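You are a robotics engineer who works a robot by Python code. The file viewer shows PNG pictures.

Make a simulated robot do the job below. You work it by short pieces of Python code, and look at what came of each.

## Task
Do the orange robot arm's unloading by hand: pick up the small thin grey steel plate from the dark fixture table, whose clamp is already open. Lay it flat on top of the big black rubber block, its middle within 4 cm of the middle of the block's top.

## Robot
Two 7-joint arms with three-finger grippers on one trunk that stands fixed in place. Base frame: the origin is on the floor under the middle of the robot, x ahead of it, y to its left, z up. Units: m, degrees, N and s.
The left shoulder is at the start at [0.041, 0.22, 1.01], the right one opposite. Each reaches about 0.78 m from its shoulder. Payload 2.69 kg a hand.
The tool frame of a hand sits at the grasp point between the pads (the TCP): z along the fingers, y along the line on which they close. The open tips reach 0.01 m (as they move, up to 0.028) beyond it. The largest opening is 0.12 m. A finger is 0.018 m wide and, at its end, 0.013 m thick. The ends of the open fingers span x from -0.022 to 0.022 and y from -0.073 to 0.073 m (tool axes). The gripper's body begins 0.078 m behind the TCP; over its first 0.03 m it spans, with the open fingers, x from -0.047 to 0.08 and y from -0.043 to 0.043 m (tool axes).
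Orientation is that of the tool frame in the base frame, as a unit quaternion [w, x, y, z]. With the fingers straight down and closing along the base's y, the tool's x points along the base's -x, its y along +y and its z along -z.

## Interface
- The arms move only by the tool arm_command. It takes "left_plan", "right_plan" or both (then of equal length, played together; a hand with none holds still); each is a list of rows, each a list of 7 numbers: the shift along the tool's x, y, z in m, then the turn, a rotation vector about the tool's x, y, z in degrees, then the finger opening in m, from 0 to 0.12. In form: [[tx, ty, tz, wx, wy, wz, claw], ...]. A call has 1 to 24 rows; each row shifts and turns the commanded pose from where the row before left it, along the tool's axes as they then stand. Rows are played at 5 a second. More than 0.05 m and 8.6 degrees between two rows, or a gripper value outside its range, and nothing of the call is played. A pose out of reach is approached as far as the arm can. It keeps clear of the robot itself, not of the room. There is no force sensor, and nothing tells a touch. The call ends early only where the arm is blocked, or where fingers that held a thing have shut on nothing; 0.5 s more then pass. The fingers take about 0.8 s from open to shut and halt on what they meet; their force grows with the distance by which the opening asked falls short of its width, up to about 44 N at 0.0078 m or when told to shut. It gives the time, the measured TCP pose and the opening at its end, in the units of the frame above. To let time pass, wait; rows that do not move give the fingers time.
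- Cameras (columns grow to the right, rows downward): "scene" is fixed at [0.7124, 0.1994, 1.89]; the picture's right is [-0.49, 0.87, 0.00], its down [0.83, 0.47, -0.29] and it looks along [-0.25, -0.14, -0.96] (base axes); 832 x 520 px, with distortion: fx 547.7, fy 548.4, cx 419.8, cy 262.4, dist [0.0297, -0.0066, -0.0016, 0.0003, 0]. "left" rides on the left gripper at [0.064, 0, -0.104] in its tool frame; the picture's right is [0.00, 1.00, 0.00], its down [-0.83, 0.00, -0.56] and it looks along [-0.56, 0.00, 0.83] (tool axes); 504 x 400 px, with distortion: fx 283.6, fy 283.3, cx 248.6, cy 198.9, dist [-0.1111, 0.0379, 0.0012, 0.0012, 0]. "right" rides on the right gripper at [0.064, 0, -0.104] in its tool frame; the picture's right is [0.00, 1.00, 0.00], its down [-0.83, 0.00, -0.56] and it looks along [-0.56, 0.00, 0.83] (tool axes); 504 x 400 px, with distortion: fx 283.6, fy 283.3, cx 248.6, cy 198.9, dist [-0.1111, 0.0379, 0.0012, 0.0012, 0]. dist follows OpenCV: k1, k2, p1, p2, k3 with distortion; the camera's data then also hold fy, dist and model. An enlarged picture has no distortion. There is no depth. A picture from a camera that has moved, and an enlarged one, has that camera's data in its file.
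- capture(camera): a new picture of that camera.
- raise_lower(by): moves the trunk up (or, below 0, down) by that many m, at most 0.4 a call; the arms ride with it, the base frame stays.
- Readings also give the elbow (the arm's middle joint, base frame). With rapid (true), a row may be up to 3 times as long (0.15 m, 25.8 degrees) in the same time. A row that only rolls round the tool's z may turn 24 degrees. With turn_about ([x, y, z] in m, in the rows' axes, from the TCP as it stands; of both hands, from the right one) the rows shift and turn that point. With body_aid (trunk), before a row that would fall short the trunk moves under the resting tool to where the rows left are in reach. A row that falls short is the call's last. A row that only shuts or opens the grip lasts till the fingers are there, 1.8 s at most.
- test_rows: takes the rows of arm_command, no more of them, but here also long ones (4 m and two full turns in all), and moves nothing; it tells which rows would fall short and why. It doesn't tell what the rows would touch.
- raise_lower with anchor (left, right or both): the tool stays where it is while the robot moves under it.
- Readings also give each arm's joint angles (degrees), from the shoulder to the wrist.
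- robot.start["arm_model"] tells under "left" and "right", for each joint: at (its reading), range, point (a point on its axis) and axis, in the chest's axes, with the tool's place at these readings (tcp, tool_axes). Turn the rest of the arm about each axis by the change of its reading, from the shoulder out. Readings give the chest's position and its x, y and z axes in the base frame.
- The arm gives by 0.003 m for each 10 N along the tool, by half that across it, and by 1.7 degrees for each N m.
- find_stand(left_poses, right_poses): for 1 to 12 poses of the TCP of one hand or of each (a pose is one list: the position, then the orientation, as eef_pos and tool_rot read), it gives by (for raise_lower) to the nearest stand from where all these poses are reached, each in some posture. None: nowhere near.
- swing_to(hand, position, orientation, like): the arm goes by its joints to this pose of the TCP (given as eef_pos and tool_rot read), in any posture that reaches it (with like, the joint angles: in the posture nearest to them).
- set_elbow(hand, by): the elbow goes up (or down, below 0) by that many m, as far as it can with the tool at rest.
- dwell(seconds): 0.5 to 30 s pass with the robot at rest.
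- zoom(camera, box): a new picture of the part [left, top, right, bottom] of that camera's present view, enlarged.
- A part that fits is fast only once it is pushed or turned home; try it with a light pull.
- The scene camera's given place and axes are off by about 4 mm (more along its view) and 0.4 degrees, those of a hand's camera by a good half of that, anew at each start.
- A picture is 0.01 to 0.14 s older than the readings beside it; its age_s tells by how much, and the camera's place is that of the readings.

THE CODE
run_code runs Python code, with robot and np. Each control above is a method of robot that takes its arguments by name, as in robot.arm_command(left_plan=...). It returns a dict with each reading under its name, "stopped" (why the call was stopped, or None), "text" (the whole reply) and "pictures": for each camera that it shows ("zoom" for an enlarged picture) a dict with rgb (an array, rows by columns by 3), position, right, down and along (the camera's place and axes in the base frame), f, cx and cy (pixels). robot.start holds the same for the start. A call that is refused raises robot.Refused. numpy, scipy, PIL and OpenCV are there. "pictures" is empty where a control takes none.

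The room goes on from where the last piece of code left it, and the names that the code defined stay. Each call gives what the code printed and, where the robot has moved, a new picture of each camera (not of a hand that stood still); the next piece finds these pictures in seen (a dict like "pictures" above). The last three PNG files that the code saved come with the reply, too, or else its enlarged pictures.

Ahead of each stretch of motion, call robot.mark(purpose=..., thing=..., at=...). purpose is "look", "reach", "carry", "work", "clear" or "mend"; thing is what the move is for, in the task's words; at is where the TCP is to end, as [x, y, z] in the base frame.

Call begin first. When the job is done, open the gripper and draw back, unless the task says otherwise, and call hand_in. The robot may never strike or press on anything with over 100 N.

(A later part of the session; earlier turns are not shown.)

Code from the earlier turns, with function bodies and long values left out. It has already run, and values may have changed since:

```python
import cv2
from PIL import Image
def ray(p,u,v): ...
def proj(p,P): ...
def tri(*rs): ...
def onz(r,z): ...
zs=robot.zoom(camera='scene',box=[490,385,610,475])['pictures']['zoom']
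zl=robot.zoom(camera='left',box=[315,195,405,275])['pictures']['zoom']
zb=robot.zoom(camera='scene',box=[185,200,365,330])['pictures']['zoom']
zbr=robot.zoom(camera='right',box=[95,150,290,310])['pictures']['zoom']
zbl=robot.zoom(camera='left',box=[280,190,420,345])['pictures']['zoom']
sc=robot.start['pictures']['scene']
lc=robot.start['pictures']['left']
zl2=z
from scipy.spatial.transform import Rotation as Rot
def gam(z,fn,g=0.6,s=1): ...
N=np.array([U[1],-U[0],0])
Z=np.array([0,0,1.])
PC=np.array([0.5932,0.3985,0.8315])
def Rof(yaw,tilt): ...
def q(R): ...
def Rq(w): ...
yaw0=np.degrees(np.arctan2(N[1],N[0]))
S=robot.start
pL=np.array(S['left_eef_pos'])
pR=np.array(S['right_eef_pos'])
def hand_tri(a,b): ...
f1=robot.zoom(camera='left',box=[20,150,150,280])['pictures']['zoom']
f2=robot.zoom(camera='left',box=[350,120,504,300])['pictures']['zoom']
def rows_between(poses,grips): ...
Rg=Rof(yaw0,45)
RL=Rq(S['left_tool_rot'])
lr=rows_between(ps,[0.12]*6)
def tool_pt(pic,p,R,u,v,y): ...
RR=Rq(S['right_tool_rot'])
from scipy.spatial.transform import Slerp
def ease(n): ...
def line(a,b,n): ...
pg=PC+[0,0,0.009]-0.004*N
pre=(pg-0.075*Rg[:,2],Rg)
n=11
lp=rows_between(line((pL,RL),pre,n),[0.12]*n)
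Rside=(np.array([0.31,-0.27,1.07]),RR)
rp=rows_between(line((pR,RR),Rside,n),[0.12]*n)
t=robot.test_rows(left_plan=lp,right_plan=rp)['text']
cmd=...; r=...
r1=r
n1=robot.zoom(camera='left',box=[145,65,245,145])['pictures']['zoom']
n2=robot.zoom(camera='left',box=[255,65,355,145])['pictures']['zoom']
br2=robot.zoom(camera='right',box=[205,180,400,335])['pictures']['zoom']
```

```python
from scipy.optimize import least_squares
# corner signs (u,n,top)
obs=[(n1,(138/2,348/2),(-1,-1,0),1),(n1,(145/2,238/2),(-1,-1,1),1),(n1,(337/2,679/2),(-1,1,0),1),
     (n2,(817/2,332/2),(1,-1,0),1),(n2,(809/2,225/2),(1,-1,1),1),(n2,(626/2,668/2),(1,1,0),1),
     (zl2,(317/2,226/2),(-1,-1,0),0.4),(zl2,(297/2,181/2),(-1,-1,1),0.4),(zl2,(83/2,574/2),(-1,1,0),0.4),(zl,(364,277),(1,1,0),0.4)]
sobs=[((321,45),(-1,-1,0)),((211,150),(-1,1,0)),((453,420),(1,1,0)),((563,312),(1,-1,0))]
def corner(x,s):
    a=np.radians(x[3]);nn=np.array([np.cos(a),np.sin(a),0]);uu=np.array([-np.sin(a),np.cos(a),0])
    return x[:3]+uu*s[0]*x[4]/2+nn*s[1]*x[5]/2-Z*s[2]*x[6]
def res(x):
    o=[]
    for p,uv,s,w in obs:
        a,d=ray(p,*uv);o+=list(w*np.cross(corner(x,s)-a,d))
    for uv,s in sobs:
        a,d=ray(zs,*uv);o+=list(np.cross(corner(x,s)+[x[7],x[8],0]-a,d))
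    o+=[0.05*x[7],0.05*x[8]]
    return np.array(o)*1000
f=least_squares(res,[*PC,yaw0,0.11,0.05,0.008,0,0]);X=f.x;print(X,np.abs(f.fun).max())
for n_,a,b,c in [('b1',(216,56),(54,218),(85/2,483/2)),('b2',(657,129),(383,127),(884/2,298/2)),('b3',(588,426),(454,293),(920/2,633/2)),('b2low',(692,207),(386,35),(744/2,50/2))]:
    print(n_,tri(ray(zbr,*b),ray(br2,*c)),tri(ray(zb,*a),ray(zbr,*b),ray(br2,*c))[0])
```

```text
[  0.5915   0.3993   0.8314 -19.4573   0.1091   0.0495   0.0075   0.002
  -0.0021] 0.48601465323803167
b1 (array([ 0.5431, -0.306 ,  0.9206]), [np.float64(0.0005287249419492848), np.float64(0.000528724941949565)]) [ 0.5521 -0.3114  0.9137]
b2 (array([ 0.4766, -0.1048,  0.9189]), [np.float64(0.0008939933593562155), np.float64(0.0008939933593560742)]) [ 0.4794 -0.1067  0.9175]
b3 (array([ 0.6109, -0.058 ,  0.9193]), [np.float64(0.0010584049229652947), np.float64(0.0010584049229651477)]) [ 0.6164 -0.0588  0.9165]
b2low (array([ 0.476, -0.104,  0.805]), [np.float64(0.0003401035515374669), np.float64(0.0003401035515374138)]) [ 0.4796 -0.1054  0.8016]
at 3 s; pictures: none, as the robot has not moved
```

```python
def tool_px(pic,p,R,u,v,x):
    o,d=ray(pic,u,v);o=R.T@(o-p);d=R.T@d
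    return o+d*(x-o[0])/d[0]
print('knuckle single',tool_px(f1,pL,RL,35,262,0.009))
print('knuckle low',tool_px(f2,pL,RL,490,174,0.022))
for x in (0.022,0.025,0.028): print('pivot',x,tool_px(lc,pL,RL,441,346,x))
def Rfull(yaw,tilt,roll):
    a=np.radians(yaw);nn=np.array([np.cos(a),np.sin(a),0])
    return Rot.from_rotvec(nn*np.radians(roll)).as_matrix()@Rof(yaw,tilt)
yaw1=X[3];a=np.radians(yaw1);N=np.array([np.cos(a),np.sin(a),0]);U=np.array([-np.sin(a),np.cos(a),0]);PC=X[:3].copy()
Rg=Rfull(yaw1,45,2.2)
zt=0.0145
c_single=np.array([0.009,-0.0545,zt])
pg=PC-U*0.0545+N*0.003-Z*(0.0075+0.0012)-Rg@c_single
def rel(P): d=P-PC;return np.array([d@N,d@U,d[2]])
print('TCP',pg,rel(pg))
for nm,c in [('low',(0.022,0.0545,zt)),('low2',(0.004,0.0545,zt)),('up',(-0.004,0.0545,zt)),('up2',(-0.022,0.0545,zt)),('box',(-0.047,0,-0.078)),('cam',(0.08,0,-0.078)),('palm',(0.03,0,-0.078))]:
    print(nm,rel(pg+Rg@np.array(c)))
print('pad',rel(np.array([0.6159,0.3905,0.9399])))
L1=seen['left']
print('pad2',rel(tri(ray(L1,248,277),ray(zbl,321,266),ray(zs,409,286))[0]))
print('small fixture top',tri(ray(L1,128,186),ray(sc,426,414)))
```

```text
knuckle single [ 0.009  -0.0729 -0.0427]
knuckle low [ 0.022   0.0734 -0.042 ]
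pivot 0.022 [ 0.022   0.0302 -0.0832]
pivot 0.025 [ 0.025   0.0281 -0.0847]
pivot 0.028 [ 0.028   0.026  -0.0862]
TCP [0.5904 0.3989 0.8414] [-0.0009 -0.0007  0.01  ]
low [-0.0062  0.0548 -0.0137]
low2 [ 0.0065  0.0543 -0.001 ]
up [0.0122 0.0541 0.0047]
up2 [0.0249 0.0536 0.0174]
box [-0.0228 -0.0041  0.0983]
cam [-0.1126 -0.0006  0.0086]
palm [-0.0773 -0.002   0.0439]
pad [ 0.0259 -0.0001  0.1085]
pad2 [0.0262 0.0002 0.1067]
small fixture top (array([0.6883, 0.2008, 0.8388]), [np.float64(0.0053888279242115585), np.float64(0.005388827924211543)])
at 3 s; pictures: none, as the robot has not moved
```

```python
off=np.array(r1['left_eef_pos'])-cmd[0]
tgt=(pg-off,Rg)
lp=rows_between(line(cmd,tgt,5),[0.12]*5)
robot.mark(purpose='reach',thing='small thin grey steel plate',at=[float(x) for x in pg])
r=robot.arm_command(left_plan=lp);print(r['text']);cmd=tgt;print(pg,q(Rg))
def cur(r): return np.array(r['left_eef_pos']),Rq(r['left_tool_rot'])
def overlay(pic,fn,pts,segs=(),g=0.65,s=2):
    im=cv2.resize((np.clip((pic['rgb']/255.)**g,0,1)*255).astype(np.uint8),None,fx=s,fy=s,interpolation=cv2.INTER_CUBIC)
    for P in pts:
        uv=proj(pic,P)*s;cv2.circle(im,(int(uv[0]),int(uv[1])),3,(255,0,0),-1)
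    for A,B in segs:
        a=proj(pic,A)*s;b=proj(pic,B)*s;cv2.line(im,(int(a[0]),int(a[1])),(int(b[0]),int(b[1])),(0,255,0),1)
    Image.fromarray(im).save(fn)
p,R=cur(r)
pts=[corner(X,(a,b,c)) for a in(-1,1) for b in (-1,1) for c in (0,1)]
segs=[]
for x0,x1,y in [(-0.009,0.009,-0.0545),(0.004,0.022,0.0545)]:
    cs=[p+R@np.array(c) for c in [(x0,y,-0.01),(x0,y,0.0135),(x1,y,0.0135),(x1,y,-0.01)]]
    segs+=list(zip(cs[:-1],cs[1:]))
m1=robot.zoom(camera='left',box=[70,130,180,217])['pictures']['zoom'];overlay(m1,'a.png',pts,segs)
m2=robot.zoom(camera='left',box=[330,125,440,212])['pictures']['zoom'];overlay(m2,'b.png',pts,segs)
```

```text
time: 4.2
left_eef_pos: [0.5917, 0.3998, 0.8396]
left_tool_rot: [0.381, 0.164, 0.909, -0.049]
left_gripper_width: 0.1198
left_joint angles: [128.4, 66.8, 63.9, 81.7, -76.0, -35.4, -11.2]
left_elbow: [0.1766, 0.4778, 1.0353]
right_eef_pos: [0.3095, -0.2708, 1.0697]
right_tool_rot: [0.0, 0.0, 1.0, 0.0]
right_gripper_width: 0.12
right_joint angles: [169.1, 55.8, 75.7, 103.5, -49.9, -114.5, 52.7]
right_elbow: [0.149, -0.4465, 1.1634]
left joints allow a turn about the tool's z of: [160.0, -280.0]
trunk travel left (down, up): [-0.377, 0.061]
chest position: [0.0228, -0.0004, 1.016]
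chest axes: [[0.9283, 0.0, -0.3717], [0.0, 1.0, 0.0], [0.3717, 0.0, 0.9283]]
[0.5904 0.3989 0.8414] [np.float64(0.38010768756623), np.float64(0.1633311892587718), np.float64(0.9091840929132083), np.float64(-0.04717365432055388)]
at 4 s; pictures: scene, left, a.png, b.png
```

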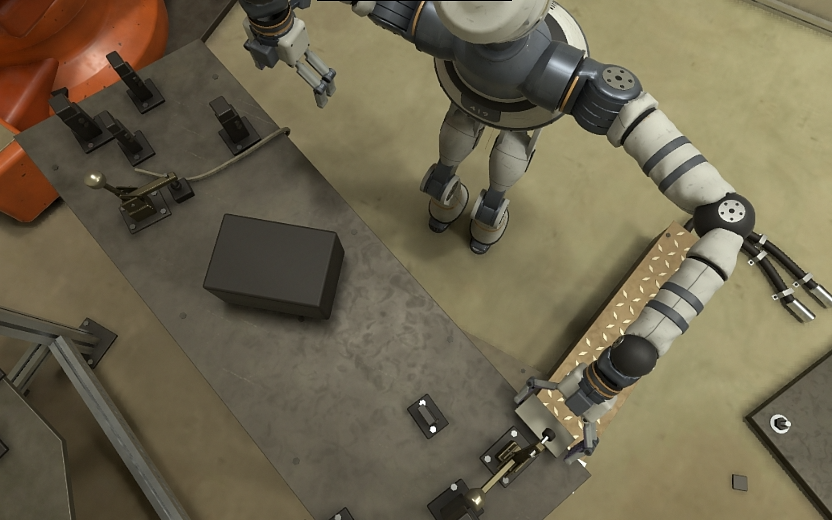

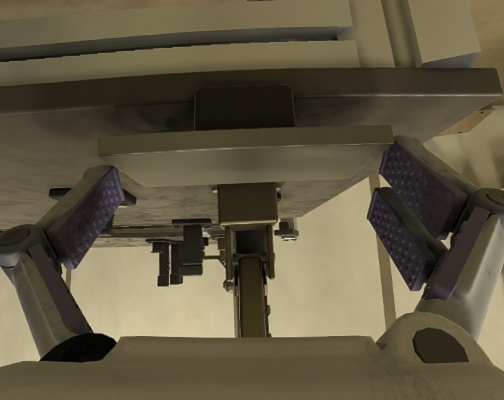

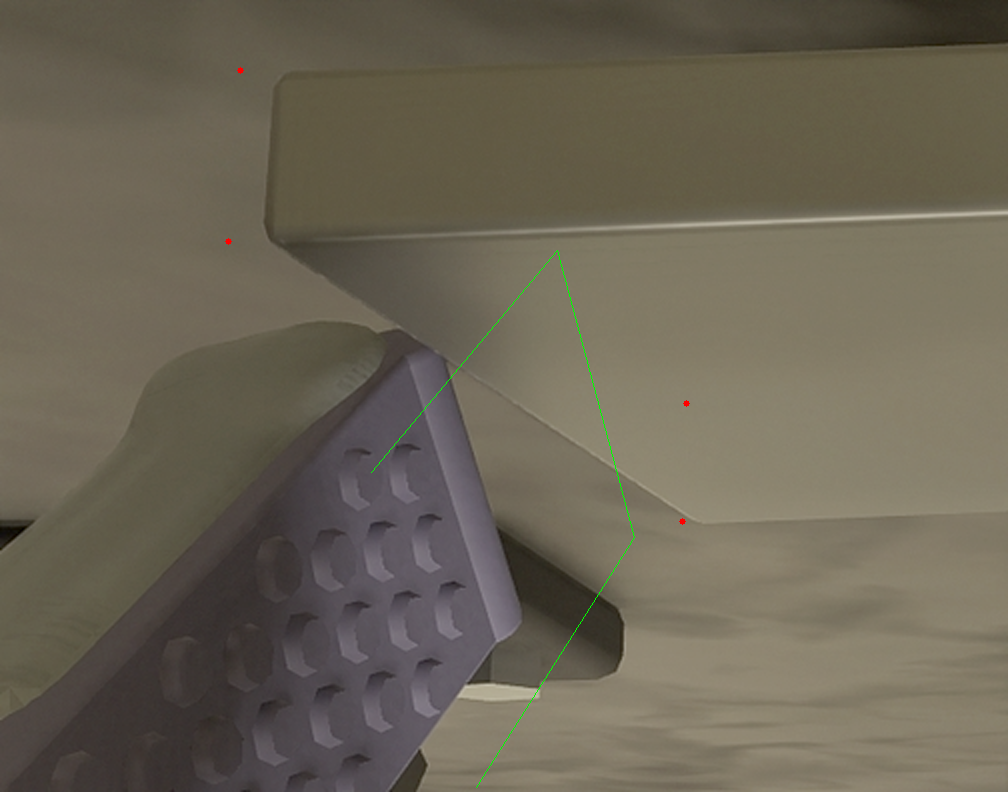

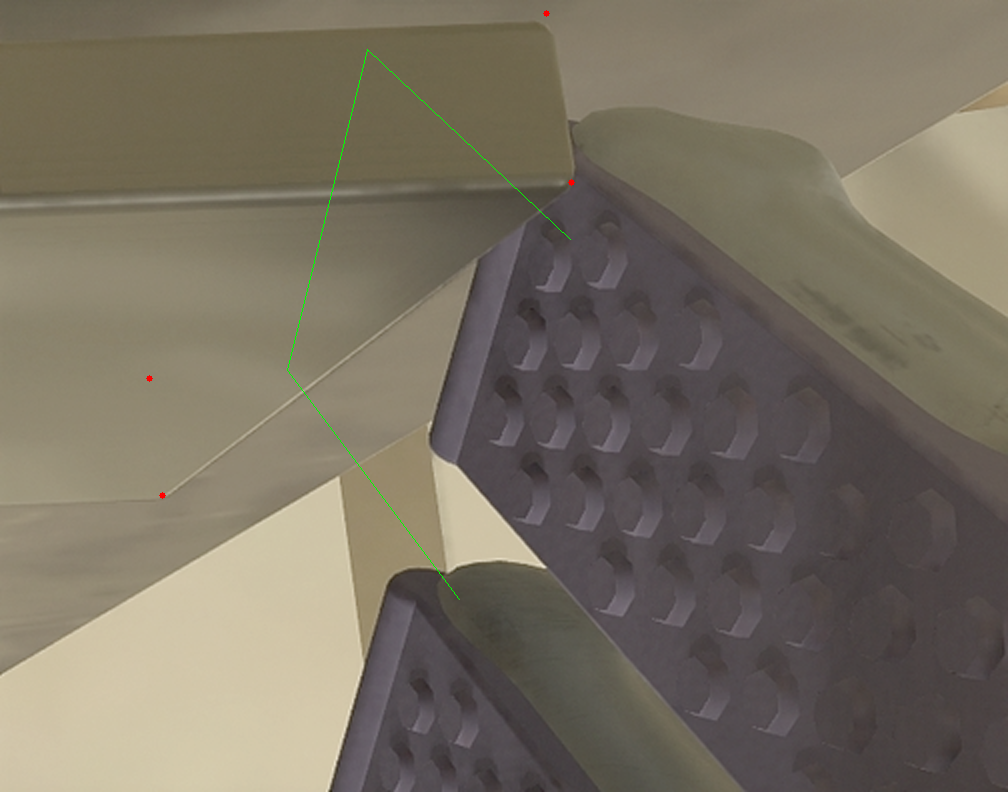

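```python
r2=r
obs2=[(m1,(263/2,240/2),(-1,-1,0)),(m1,(275/2,72/2),(-1,-1,1)),(m1,(700/2,524/2),(-1,1,0)),(m2,(577/2,184/2),(1,-1,0)),(m2,(550/2,21/2),(1,-1,1)),(m2,(165/2,498/2),(1,1,0))]
def res2(y):
    x=np.r_[y,X[4:7]];o=[]
    for p_,uv,s in obs2:
        a,d=ray(p_,*uv);o+=list(np.cross(corner(x,s)-a,d))
    return np.array(o)*1000
f=least_squares(res2,X[:4]);print(f.x,np.abs(f.fun).max())
PC2=f.x[:3]
for nm,c in [('single',(0.0085,-0.0545,0.0125)),('low',(0.021,0.0545,0.014))]:
    d=p+R@np.array(c)-PC2;print(nm,d@N,d@U,d[2])
```

```text
[  0.5928   0.3996   0.8311 -19.6537] 0.1805372225405881
single 0.001617090283468208 -0.05414965112506215 -0.008314143050347722
low -0.005866265489582068 0.055154881825998925 -0.014315681413497372
at 4 s; pictures: none, as the robot has not moved
```

```python
r=robot.arm_command(left_plan=[[0,0,0,0,0,0,0.097]]);print(r['text']);r3=r
m1=robot.zoom(camera='left',box=[70,130,180,217])['pictures']['zoom'];gam(m1,'a.png',0.65,2)
m2=robot.zoom(camera='left',box=[330,115,440,202])['pictures']['zoom'];gam(m2,'b.png',0.65,2)
```

```text
time: 5.2
left_eef_pos: [0.5918, 0.3998, 0.8397]
left_tool_rot: [0.381, 0.163, 0.909, -0.05]
left_gripper_width: 0.11
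left_joint angles: [128.3, 66.8, 64.0, 81.6, -75.9, -35.4, -11.2]
left_elbow: [0.1766, 0.4778, 1.0353]
right_eef_pos: [0.3096, -0.2708, 1.0696]
right_tool_rot: [0.0, 0.0, 1.0, 0.0]
right_gripper_width: 0.12
right_joint angles: [169.1, 55.8, 75.7, 103.5, -49.9, -114.5, 52.7]
right_elbow: [0.149, -0.4465, 1.1634]
left joints allow a turn about the tool's z of: [160.0, -280.0]
trunk travel left (down, up): [-0.377, 0.061]
chest position: [0.0228, -0.0004, 1.016]
chest axes: [[0.9283, 0.0, -0.3718], [0.0, 1.0, 0.0], [0.3718, 0.0, 0.9283]]
at 5 s; pictures: scene, left, a.png, b.png
```

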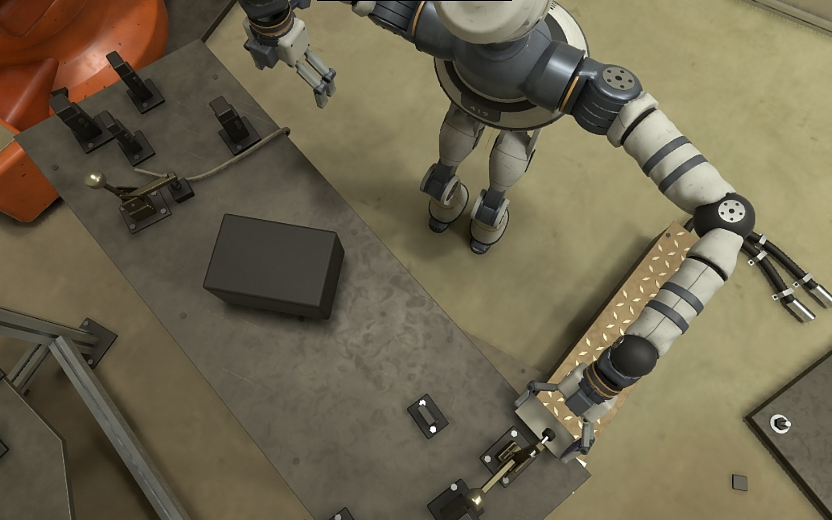

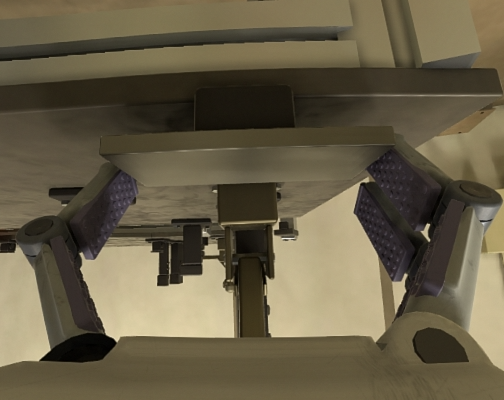

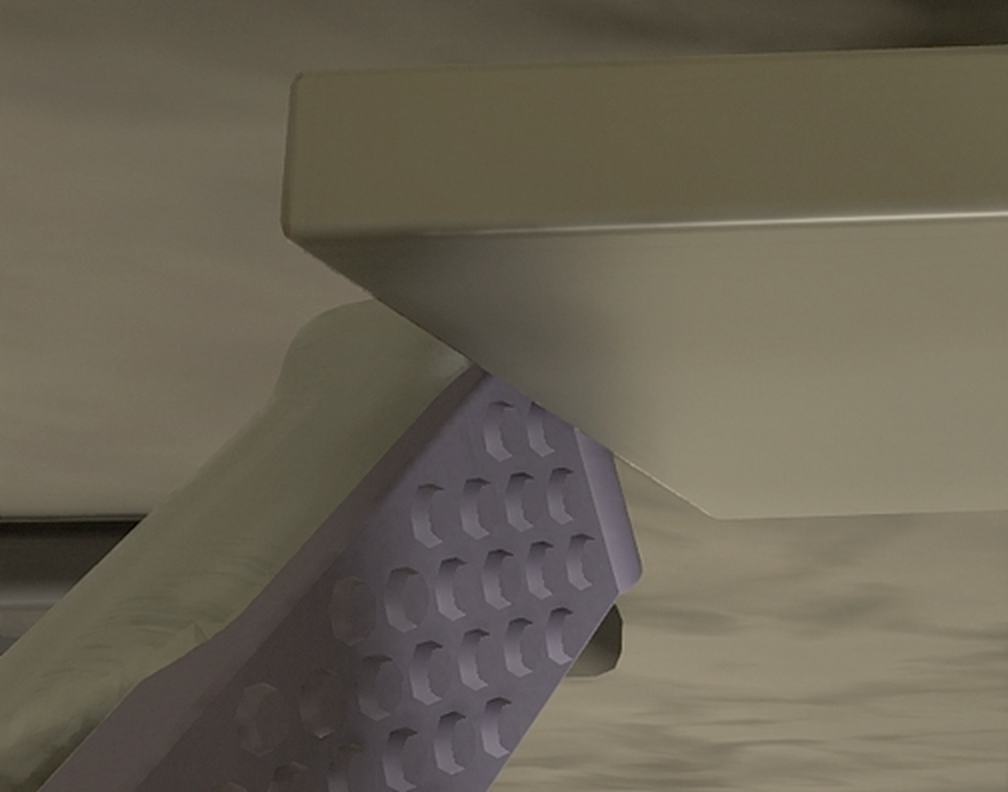

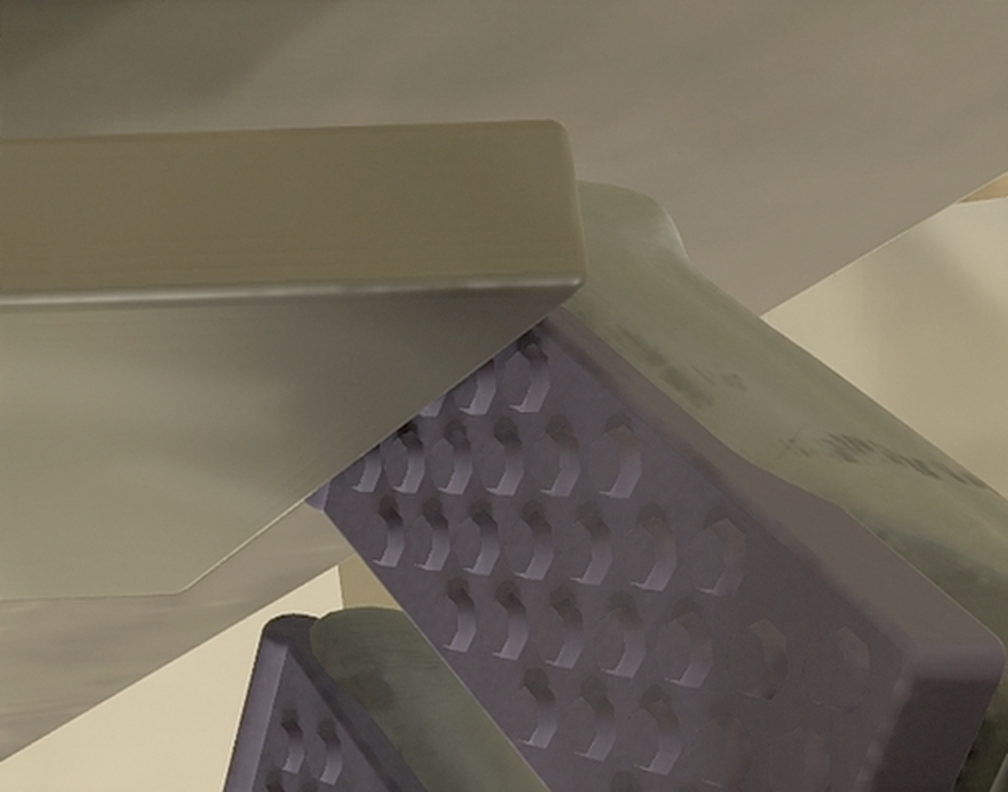

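```python
for pic,uv in [(m1,(490,375)),(m1,(577,432)),(m1,(613,455)),(m2,(535,323)),(m2,(308,497))]:
    print(rel(onz(ray(pic,uv[0]/2,uv[1]/2),0.8311)))
G=0.097
tgt=(cmd[0]+Z*0.022,cmd[1])
robot.mark(purpose='carry',thing='small thin grey steel plate',at=[float(x) for x in tgt[0]])
r=robot.arm_command(left_plan=rows_between(line(cmd,tgt,3),[G]*3));print(r['text']);cmd=tgt;r4=r
m1=robot.zoom(camera='left',box=[70,130,180,217])['pictures']['zoom'];gam(m1,'a.png',0.65,2)
m2=robot.zoom(camera='left',box=[330,115,440,202])['pictures']['zoom'];gam(m2,'b.png',0.65,2)
```

```text
[-0.0041 -0.0531 -0.0003]
[ 0.0064 -0.0532 -0.0003]
[ 0.0111 -0.0532 -0.0003]
[-0.0182  0.0564 -0.0003]
[ 0.0078  0.0568 -0.0003]
time: 6.2
left_eef_pos: [0.5921, 0.3995, 0.8632]
left_tool_rot: [0.38, 0.164, 0.909, -0.048]
left_gripper_width: 0.11
left_joint angles: [131.5, 67.1, 64.2, 82.0, -76.0, -38.7, -10.5]
left_elbow: [0.1767, 0.4787, 1.0436]
right_eef_pos: [0.3097, -0.2707, 1.0697]
right_tool_rot: [0.0, 0.0, 1.0, 0.0]
right_gripper_width: 0.12
right_joint angles: [169.1, 55.7, 75.7, 103.5, -49.9, -114.5, 52.7]
right_elbow: [0.1465, -0.4453, 1.1676]
left joints allow a turn about the tool's z of: [160.0, -280.0]
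trunk travel left (down, up): [-0.377, 0.061]
chest position: [0.023, -0.0003, 1.016]
chest axes: [[0.9283, 0.0, -0.3719], [0.0, 1.0, -0.0001], [0.3719, 0.0001, 0.9283]]
at 6 s; pictures: scene, left, a.png, b.png
```

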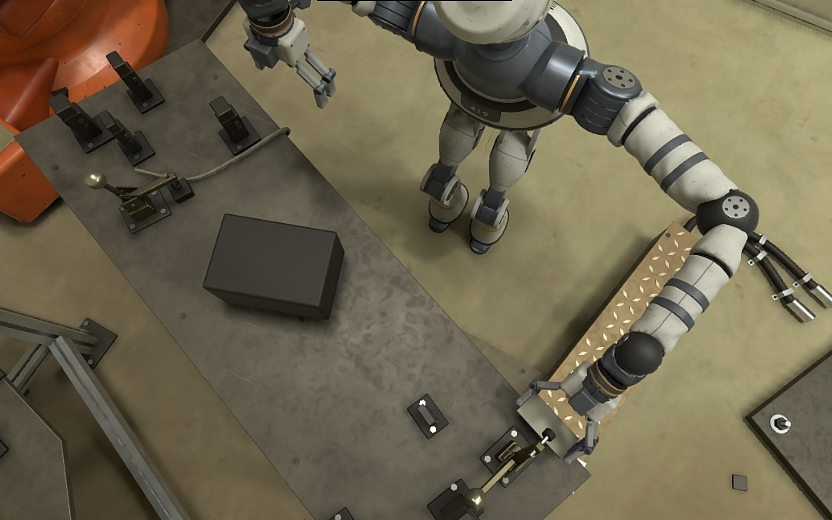

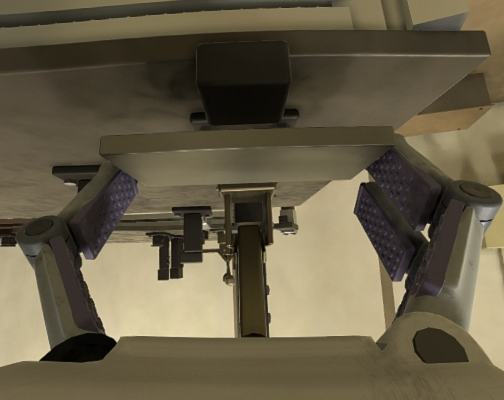

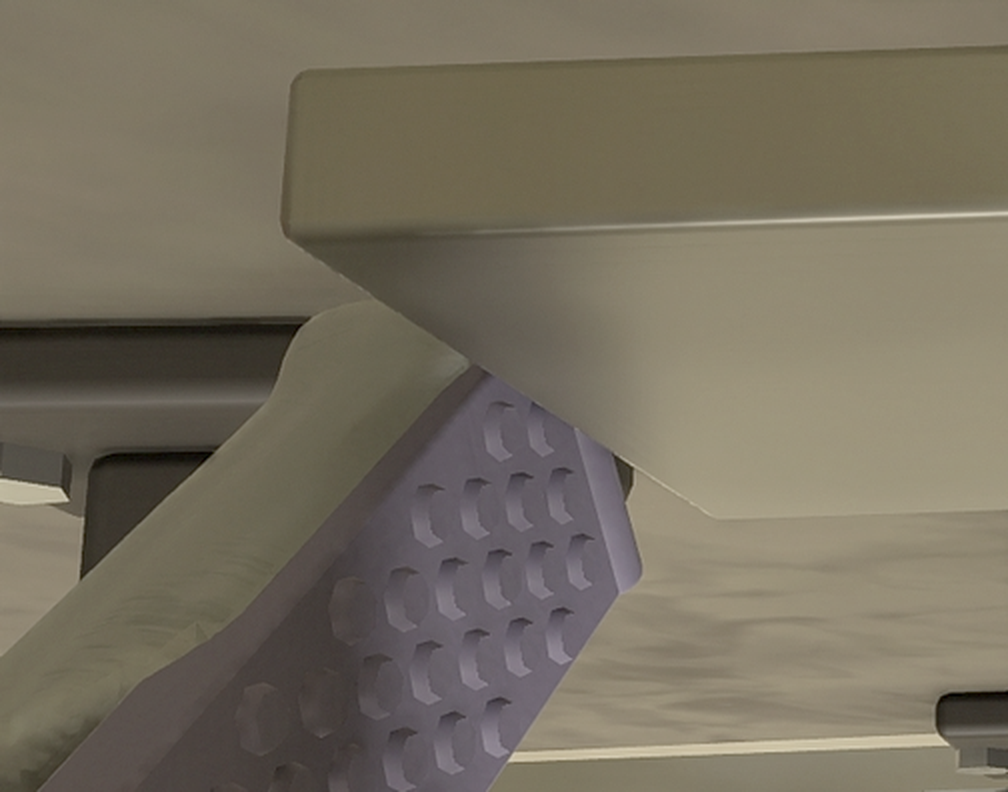

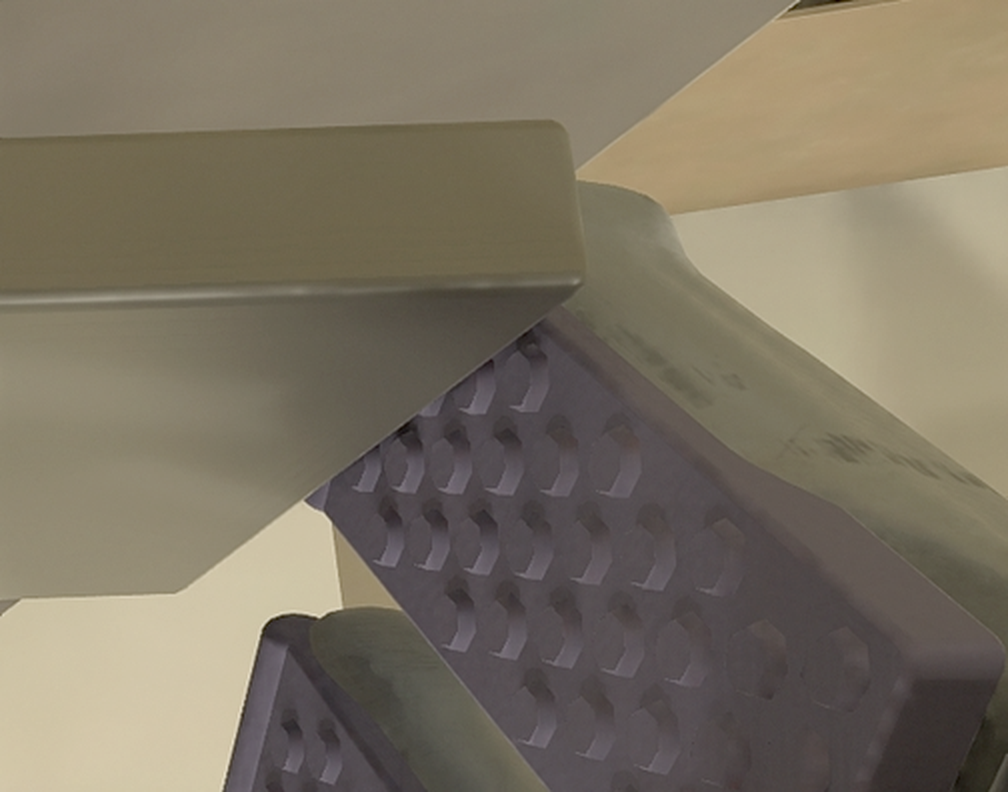

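```python
from scipy.interpolate import CubicSpline
BC=np.array([0.584,-0.185,0.917])
yaw2=-36;d2=np.array([np.cos(np.radians(yaw2)),np.sin(np.radians(yaw2)),0])
Rp=Rfull(yaw2,44,3.8)
hover=BC-0.007*d2+Z*0.047
P0=cmd[0]
W=np.array([P0,P0-0.05*U-0.012*N+0.005*Z,P0-0.11*U-0.012*N+0.022*Z,[0.532,0.18,0.945],[0.545,0.03,0.985],[0.567,-0.11,0.982],hover])
s=np.r_[0,np.cumsum(np.linalg.norm(np.diff(W,axis=0),axis=1))];cs=CubicSpline(s,W,bc_type='natural')
n=21;sl=Slerp([0,0.15,0.92,1.0001],Rot.from_matrix([cmd[1],cmd[1],Rp,Rp]))
poses=[(cs(e*s[-1]),sl(e).as_matrix()) for e in ease(n)]
lp=rows_between(poses,[G]*n)
print(np.linalg.norm(np.array(lp)[:,:3],axis=1).max())
boxes=[((-0.022,-0.085,-0.08),(0.022,0.085,0.016)),((-0.047,-0.045,-0.25),(0.08,0.045,-0.078))]
cl=[np.array([0.6159,0.3905,0.9399]),np.array([0.6413,0.3825,0.9618])]
md=1
for e in np.linspace(0,0.4,60):
    P,Rr=cs(e*s[-1]),sl(e).as_matrix()
    for c in cl:
        l=Rr.T@(c-P)
        for lo,hi in boxes: md=min(md,np.linalg.norm(l-np.clip(l,lo,hi))-0.014)
print('clamp clearance',md)
t=robot.test_rows(left_plan=lp+rows_between([poses[-1],(hover-Z*0.027,Rfull(yaw2,43,4.5))],[G]))['text'];print(t)
if t.startswith('every') and md>0.015:
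    robot.mark(purpose='carry',thing='small thin grey steel plate',at=[float(x) for x in hover])
    r=robot.arm_command(left_plan=lp);print(r['text']);cmd=poses[-1];r5=r;print(hover,q(Rp))
```

```text
0.041391381631717274
clamp clearance 0.03410892121426275
every row is in reach
time: 11.4
left_eef_pos: [0.5785, -0.1792, 0.9634]
left_tool_rot: [0.366, 0.296, 0.878, -0.087]
left_gripper_width: 0.11
left_joint angles: [133.5, -12.9, 77.5, 51.5, -88.7, -53.2, 33.4]
left_elbow: [0.3008, 0.126, 1.1077]
right_eef_pos: [0.3099, -0.2711, 1.0694]
right_tool_rot: [0.0, 0.0, 1.0, 0.0]
right_gripper_width: 0.12
right_joint angles: [167.5, 56.0, 77.6, 103.6, -50.3, -115.1, 53.3]
right_elbow: [0.1507, -0.4478, 1.1604]
left joints allow a turn about the tool's z of: [200.0, -140.0]
trunk travel left (down, up): [-0.377, 0.061]
chest position: [0.0228, -0.0005, 1.0166]
chest axes: [[0.9288, 0.0, -0.3706], [0.0, 1.0, 0.0001], [0.3706, -0.0001, 0.9288]]
[ 0.5783 -0.1809  0.964 ] [np.float64(0.3655756437935749), np.float64(0.29817030937741434), np.float64(0.8774814078344823), np.float64(-0.08645978357308762)]
at 11 s; pictures: scene, left
```

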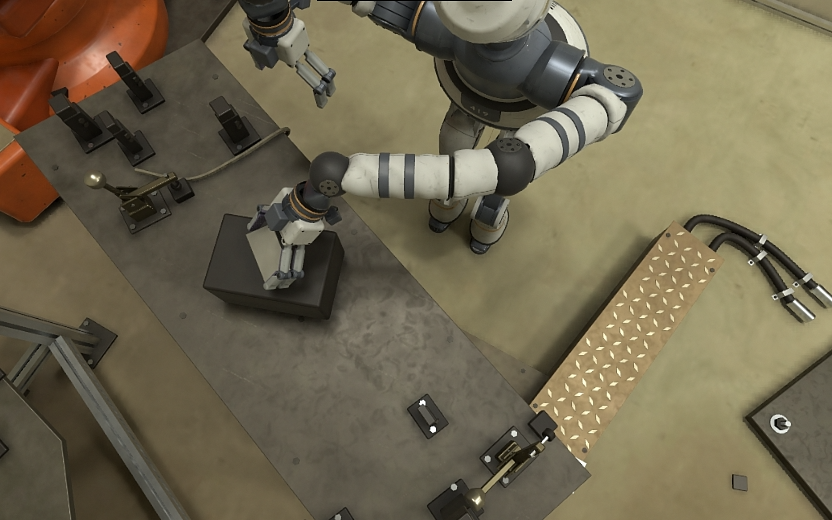

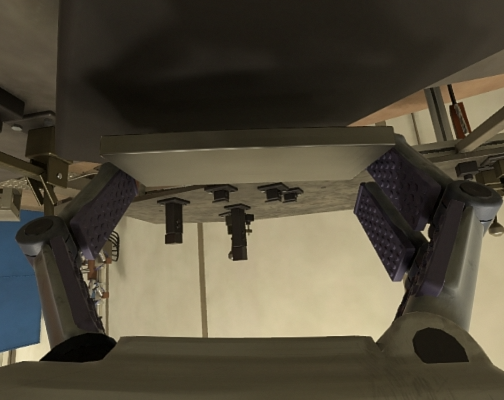

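```python
k1=robot.zoom(camera='left',box=[10,20,190,190])['pictures']['zoom'];gam(k1,'a.png',0.55,2)
k2=robot.zoom(camera='left',box=[330,30,504,168])['pictures']['zoom'];gam(k2,'b.png',0.55,2)
k3=robot.zoom(camera='right',box=[240,235,380,345])['pictures']['zoom'];gam(k3,'c.png',0.55,2)
```

```text
at 11 s; pictures: a.png, b.png, c.png
```

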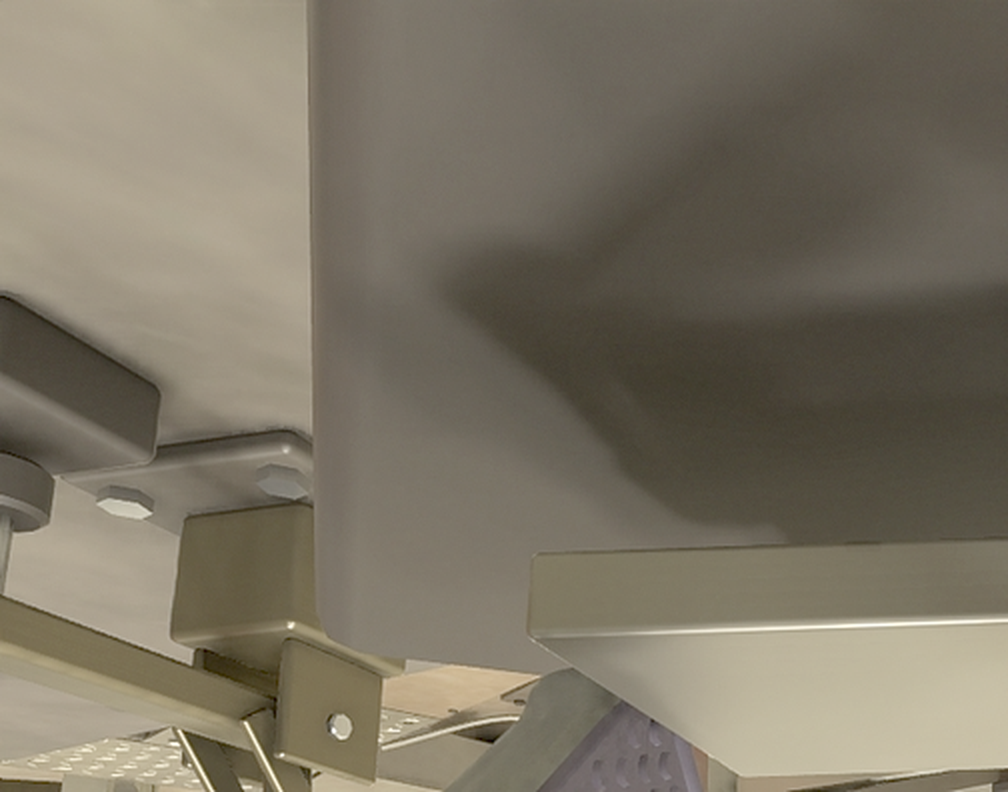

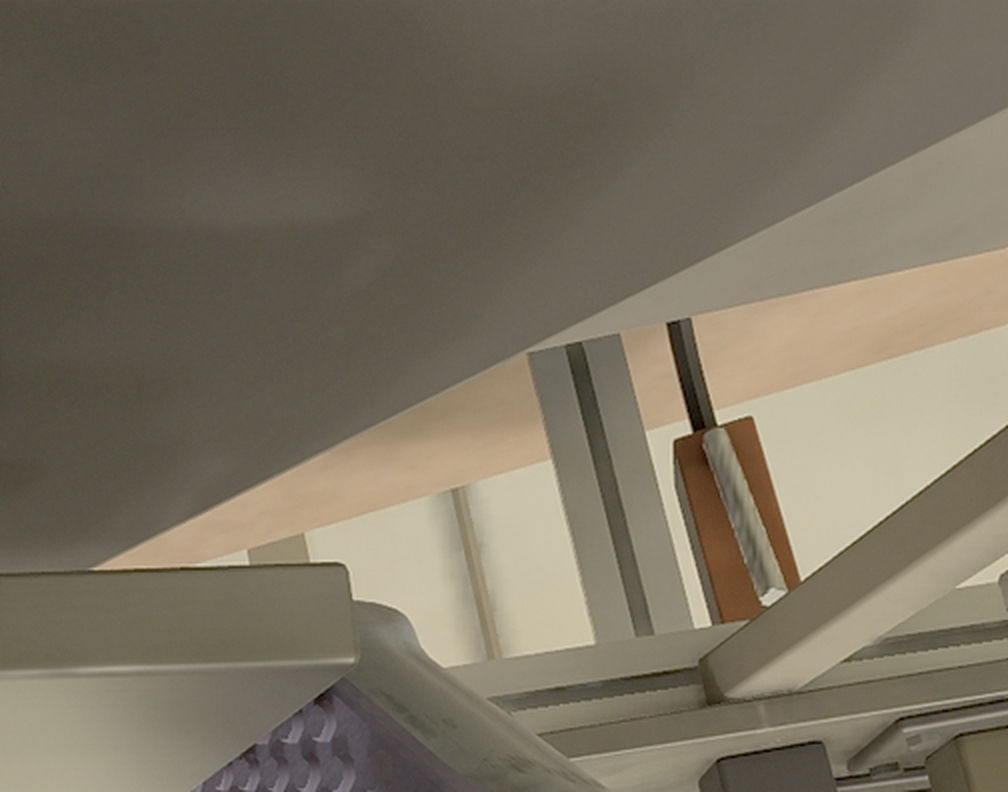

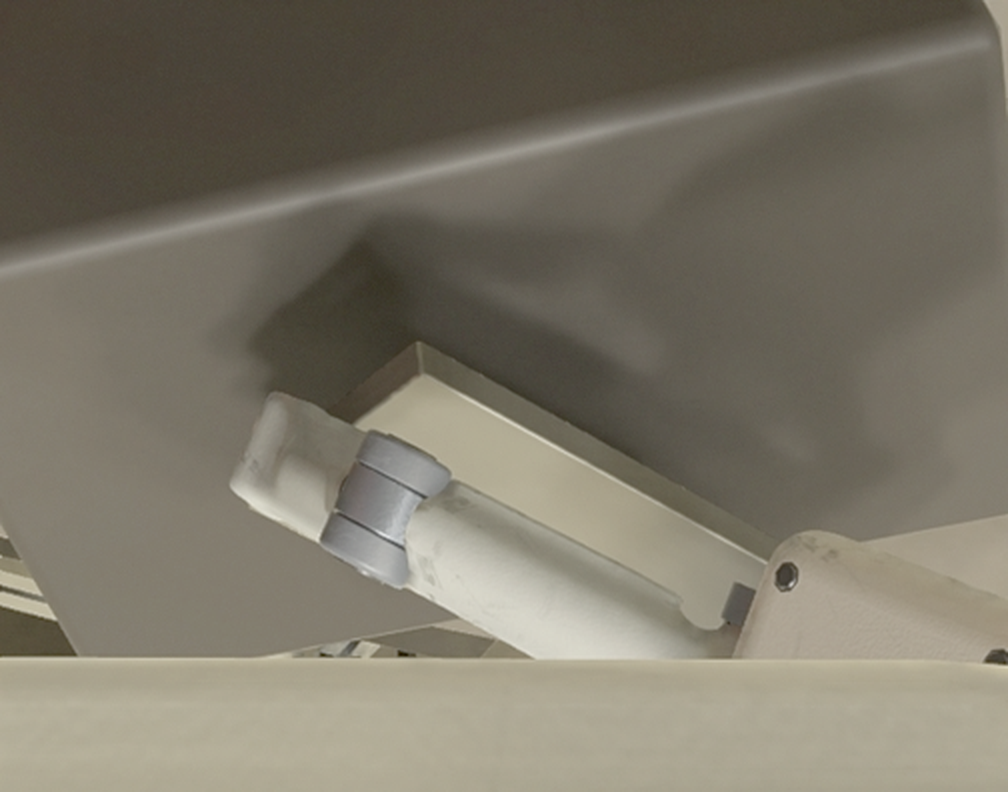

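```python
rr_=0.0045
def edge_res(x,w):
    cx,ang,zt_=x
    a=np.radians(ang);nn=np.array([np.cos(a),np.sin(a),0]);uu=np.array([-np.sin(a),np.cos(a),0])
    o=[]
    for pic,uv,sg in [(k1,(307,10),-1),(k1,(316,600),-1),(k2,(100,565),1),(k2,(1000,112),1)]:
        A=np.array([cx,-0.185,zt_-rr_])+sg*nn*(w/2-rr_)
        oo,d=ray(pic,uv[0]/2,uv[1]/2);m=np.cross(uu,d);m/=np.linalg.norm(m);m*=np.sign(m[2])
        o.append((oo-A)@m-rr_)
    return np.array(o)*1000
for w in (0.146,0.149,0.152):
    f=least_squares(edge_res,[0.584,19.5,0.917],args=(w,));print(w,f.x,f.fun)
print('b1',tri(ray(k1,326/2,637/2),ray(zb,216,56))[0],tri(ray(k1,326/2,637/2),ray(br2,85/2,483/2))[0])
p5,R5=cur(r5);p3,R3=cur(r3)
Xp=np.r_[PC2+0.0006*U,-19.65,X[4:7]]
pl_tool={s_:R3.T@(corner(Xp,s_)-p3) for s_ in [(a,b,c) for a in(-1,1) for b in (-1,1) for c in (0,1)]}
Pc=p5+R5@pl_tool[(-1,-1,0)];print('corner pred',Pc,proj(k3,Pc)*2,'seen 421,374',onz(ray(k3,210.5,187),Pc[2]))
for tl,ro in [(44,3.8),(43,4.5),(44,4.5)]:
    Rf=Rfull(yaw2,tl,ro)
    print(tl,ro,'plate bottom',[round((Rf@v)[2],4) for k,v in pl_tool.items() if k[2]==1],'fingers',[round((Rf@np.array(c))[2],4) for c in [(0.009,-0.055,0.0135),(0.009,-0.068,0.0135),(0.022,0.055,0.0135)]])
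```

```text
0.146 [ 0.5791 19.2267  0.9219] [-0.0632  0.0626  0.1977 -0.198 ]
0.149 [ 0.5805 19.2268  0.9204] [-0.0646  0.064   0.2018 -0.2021]
0.152 [ 0.582  19.2269  0.9189] [-0.066   0.0654  0.2059 -0.2062]
b1 [ 0.5513 -0.3174  0.9148] [ 0.5452 -0.3064  0.9199]
corner pred [ 0.5278 -0.2085  0.9536] [407.0497 385.0042] seen 421,374 [ 0.5248 -0.2064  0.9536]
44 3.8 plate bottom [np.float64(-0.0174), np.float64(-0.0184), np.float64(-0.0138), np.float64(-0.0148)] fingers [np.float64(-0.0196), np.float64(-0.0204), np.float64(-0.0213)]
43 4.5 plate bottom [np.float64(-0.0176), np.float64(-0.0195), np.float64(-0.0127), np.float64(-0.0145)] fingers [np.float64(-0.0203), np.float64(-0.0213), np.float64(-0.0205)]
44 4.5 plate bottom [np.float64(-0.018), np.float64(-0.019), np.float64(-0.0131), np.float64(-0.0141)] fingers [np.float64(-0.0202), np.float64(-0.0212), np.float64(-0.0206)]
at 11 s; pictures: none, as the robot has not moved
```

```python
Rf=Rfull(yaw2,44,4.1)
pf=np.array([hover[0],hover[1],0.920+0.0206])
tgt=(pf,Rf)
robot.mark(purpose='carry',thing='small thin grey steel plate',at=[float(x) for x in pf])
r=robot.arm_command(left_plan=rows_between(line(cmd,tgt,5),[G]*5));print(r['text']);cmd=tgt;r6=r;print(pf,q(Rf))
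k1=robot.zoom(camera='left',box=[60,80,440,260])['pictures']['zoom'];gam(k1,'a.png',0.55,2)
k3=robot.zoom(camera='right',box=[255,255,345,325])['pictures']['zoom'];gam(k3,'c.png',0.55,2)
```

```text
time: 12.8
left_eef_pos: [0.5803, -0.1796, 0.9416]
left_tool_rot: [0.369, 0.298, 0.876, -0.083]
left_gripper_width: 0.11
left_joint angles: [132.3, -12.9, 74.8, 53.8, -90.7, -50.5, 36.7]
left_elbow: [0.3054, 0.1297, 1.1031]
right_eef_pos: [0.3098, -0.2711, 1.0696]
right_tool_rot: [0.0, 0.0, 1.0, 0.0]
right_gripper_width: 0.12
right_joint angles: [167.5, 56.0, 77.6, 103.6, -50.4, -115.1, 53.3]
right_elbow: [0.1507, -0.4478, 1.1604]
left joints allow a turn about the tool's z of: [200.0, -130.0]
trunk travel left (down, up): [-0.377, 0.061]
chest position: [0.0231, -0.0004, 1.0176]
chest axes: [[0.9289, 0.0, -0.3703], [0.0, 1.0, 0.0], [0.3703, 0.0, 0.9289]]
[ 0.5783 -0.1809  0.9406] [np.float64(0.36629314934485857), np.float64(0.29907662219181924), np.float64(0.8770989686916286), np.float64(-0.08414215305920394)]
at 13 s; pictures: scene, left, a.png, c.png
```

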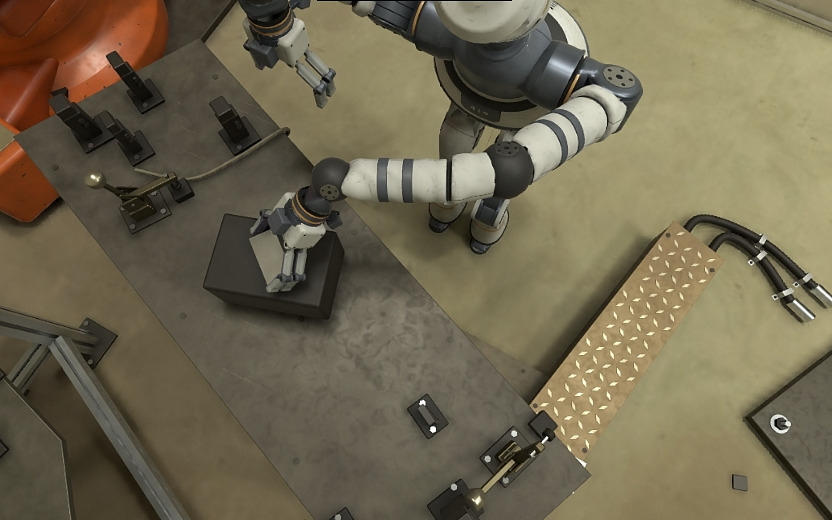

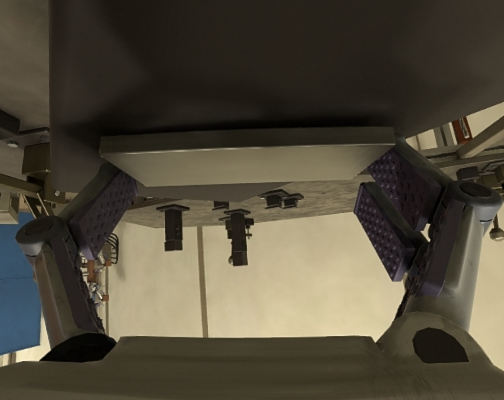

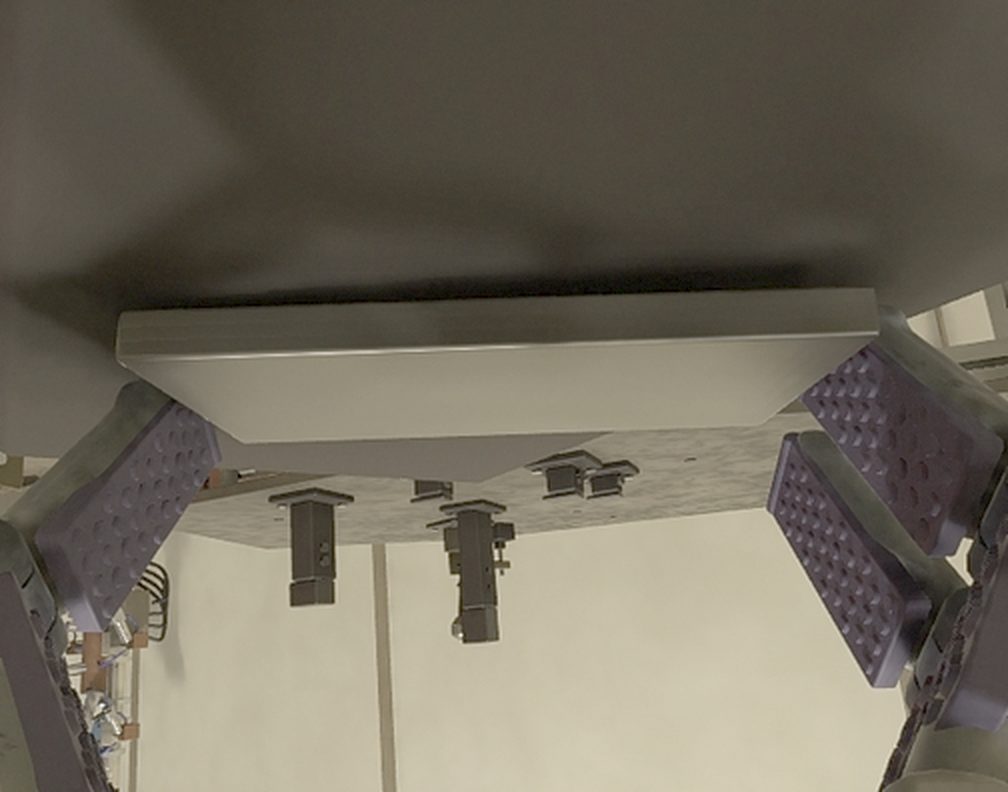

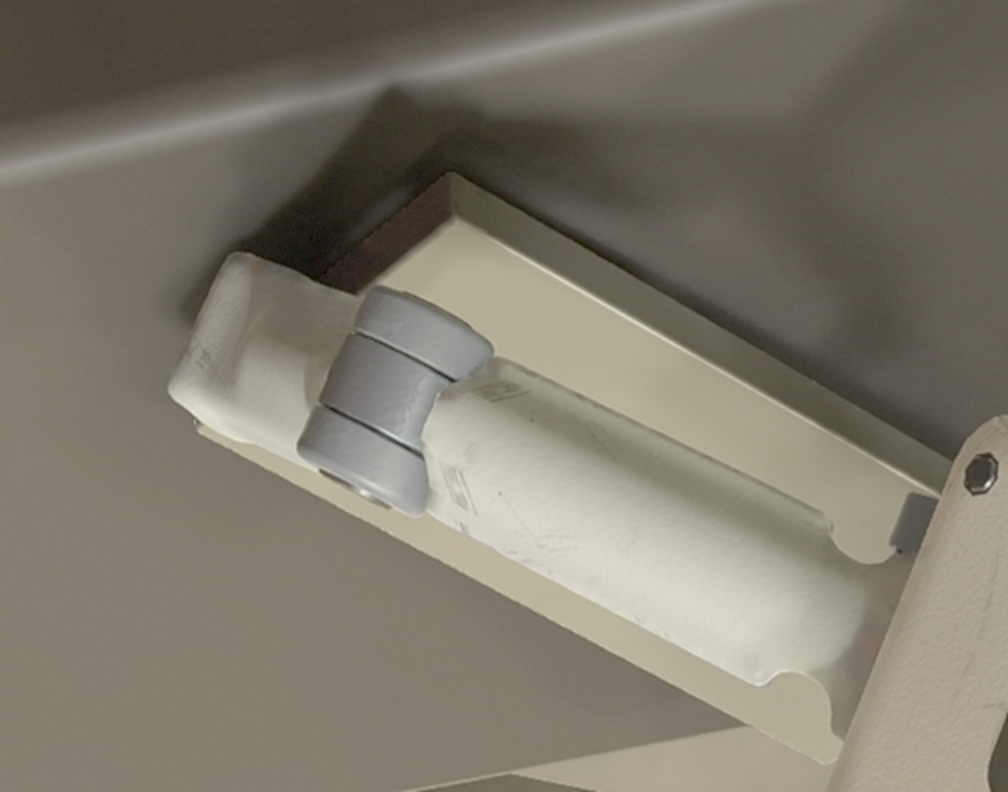

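```python
k3o=robot.zoom(camera='right',box=[240,235,380,345])['pictures']['zoom']
p6,R6=cur(r6)
C1=p5+R5@pl_tool[(-1,-1,1)];C2=p6+R6@pl_tool[(-1,-1,1)];print(C1,C2)
v1=onz(ray(k3o,375/2,215/2),0.92)-onz(ray(k3o,418/2,342/2),0.92)
v2=onz(ray(k3,393/2,88/2),0.92)-onz(ray(k3,452/2,172/2),0.92)
ra=np.linalg.norm(v2)/np.linalg.norm(v1);print(v1,v2,'gap',(C1[2]-C2[2])*ra/(1-ra))
j1=robot.zoom(camera='left',box=[10,20,190,190])['pictures']['zoom'];gam(j1,'a.png',0.55,2)
j2=robot.zoom(camera='left',box=[220,60,504,220])['pictures']['zoom'];gam(j2,'b.png',0.55,2)
j3=robot.zoom(camera='right',box=[255,255,315,300])['pictures']['zoom']
Image.fromarray(np.clip(j3['rgb']*3.0,0,255).astype(np.uint8)).resize((1008,792),Image.LANCZOS).save('c.png')
```

```text
[ 0.5278 -0.2083  0.9461] [ 0.5298 -0.2085  0.9236]
[-0.0365 -0.0121  0.    ] [-0.0145 -0.0085  0.    ] gap 0.01735083061841222
at 13 s; pictures: a.png, b.png, c.png
```

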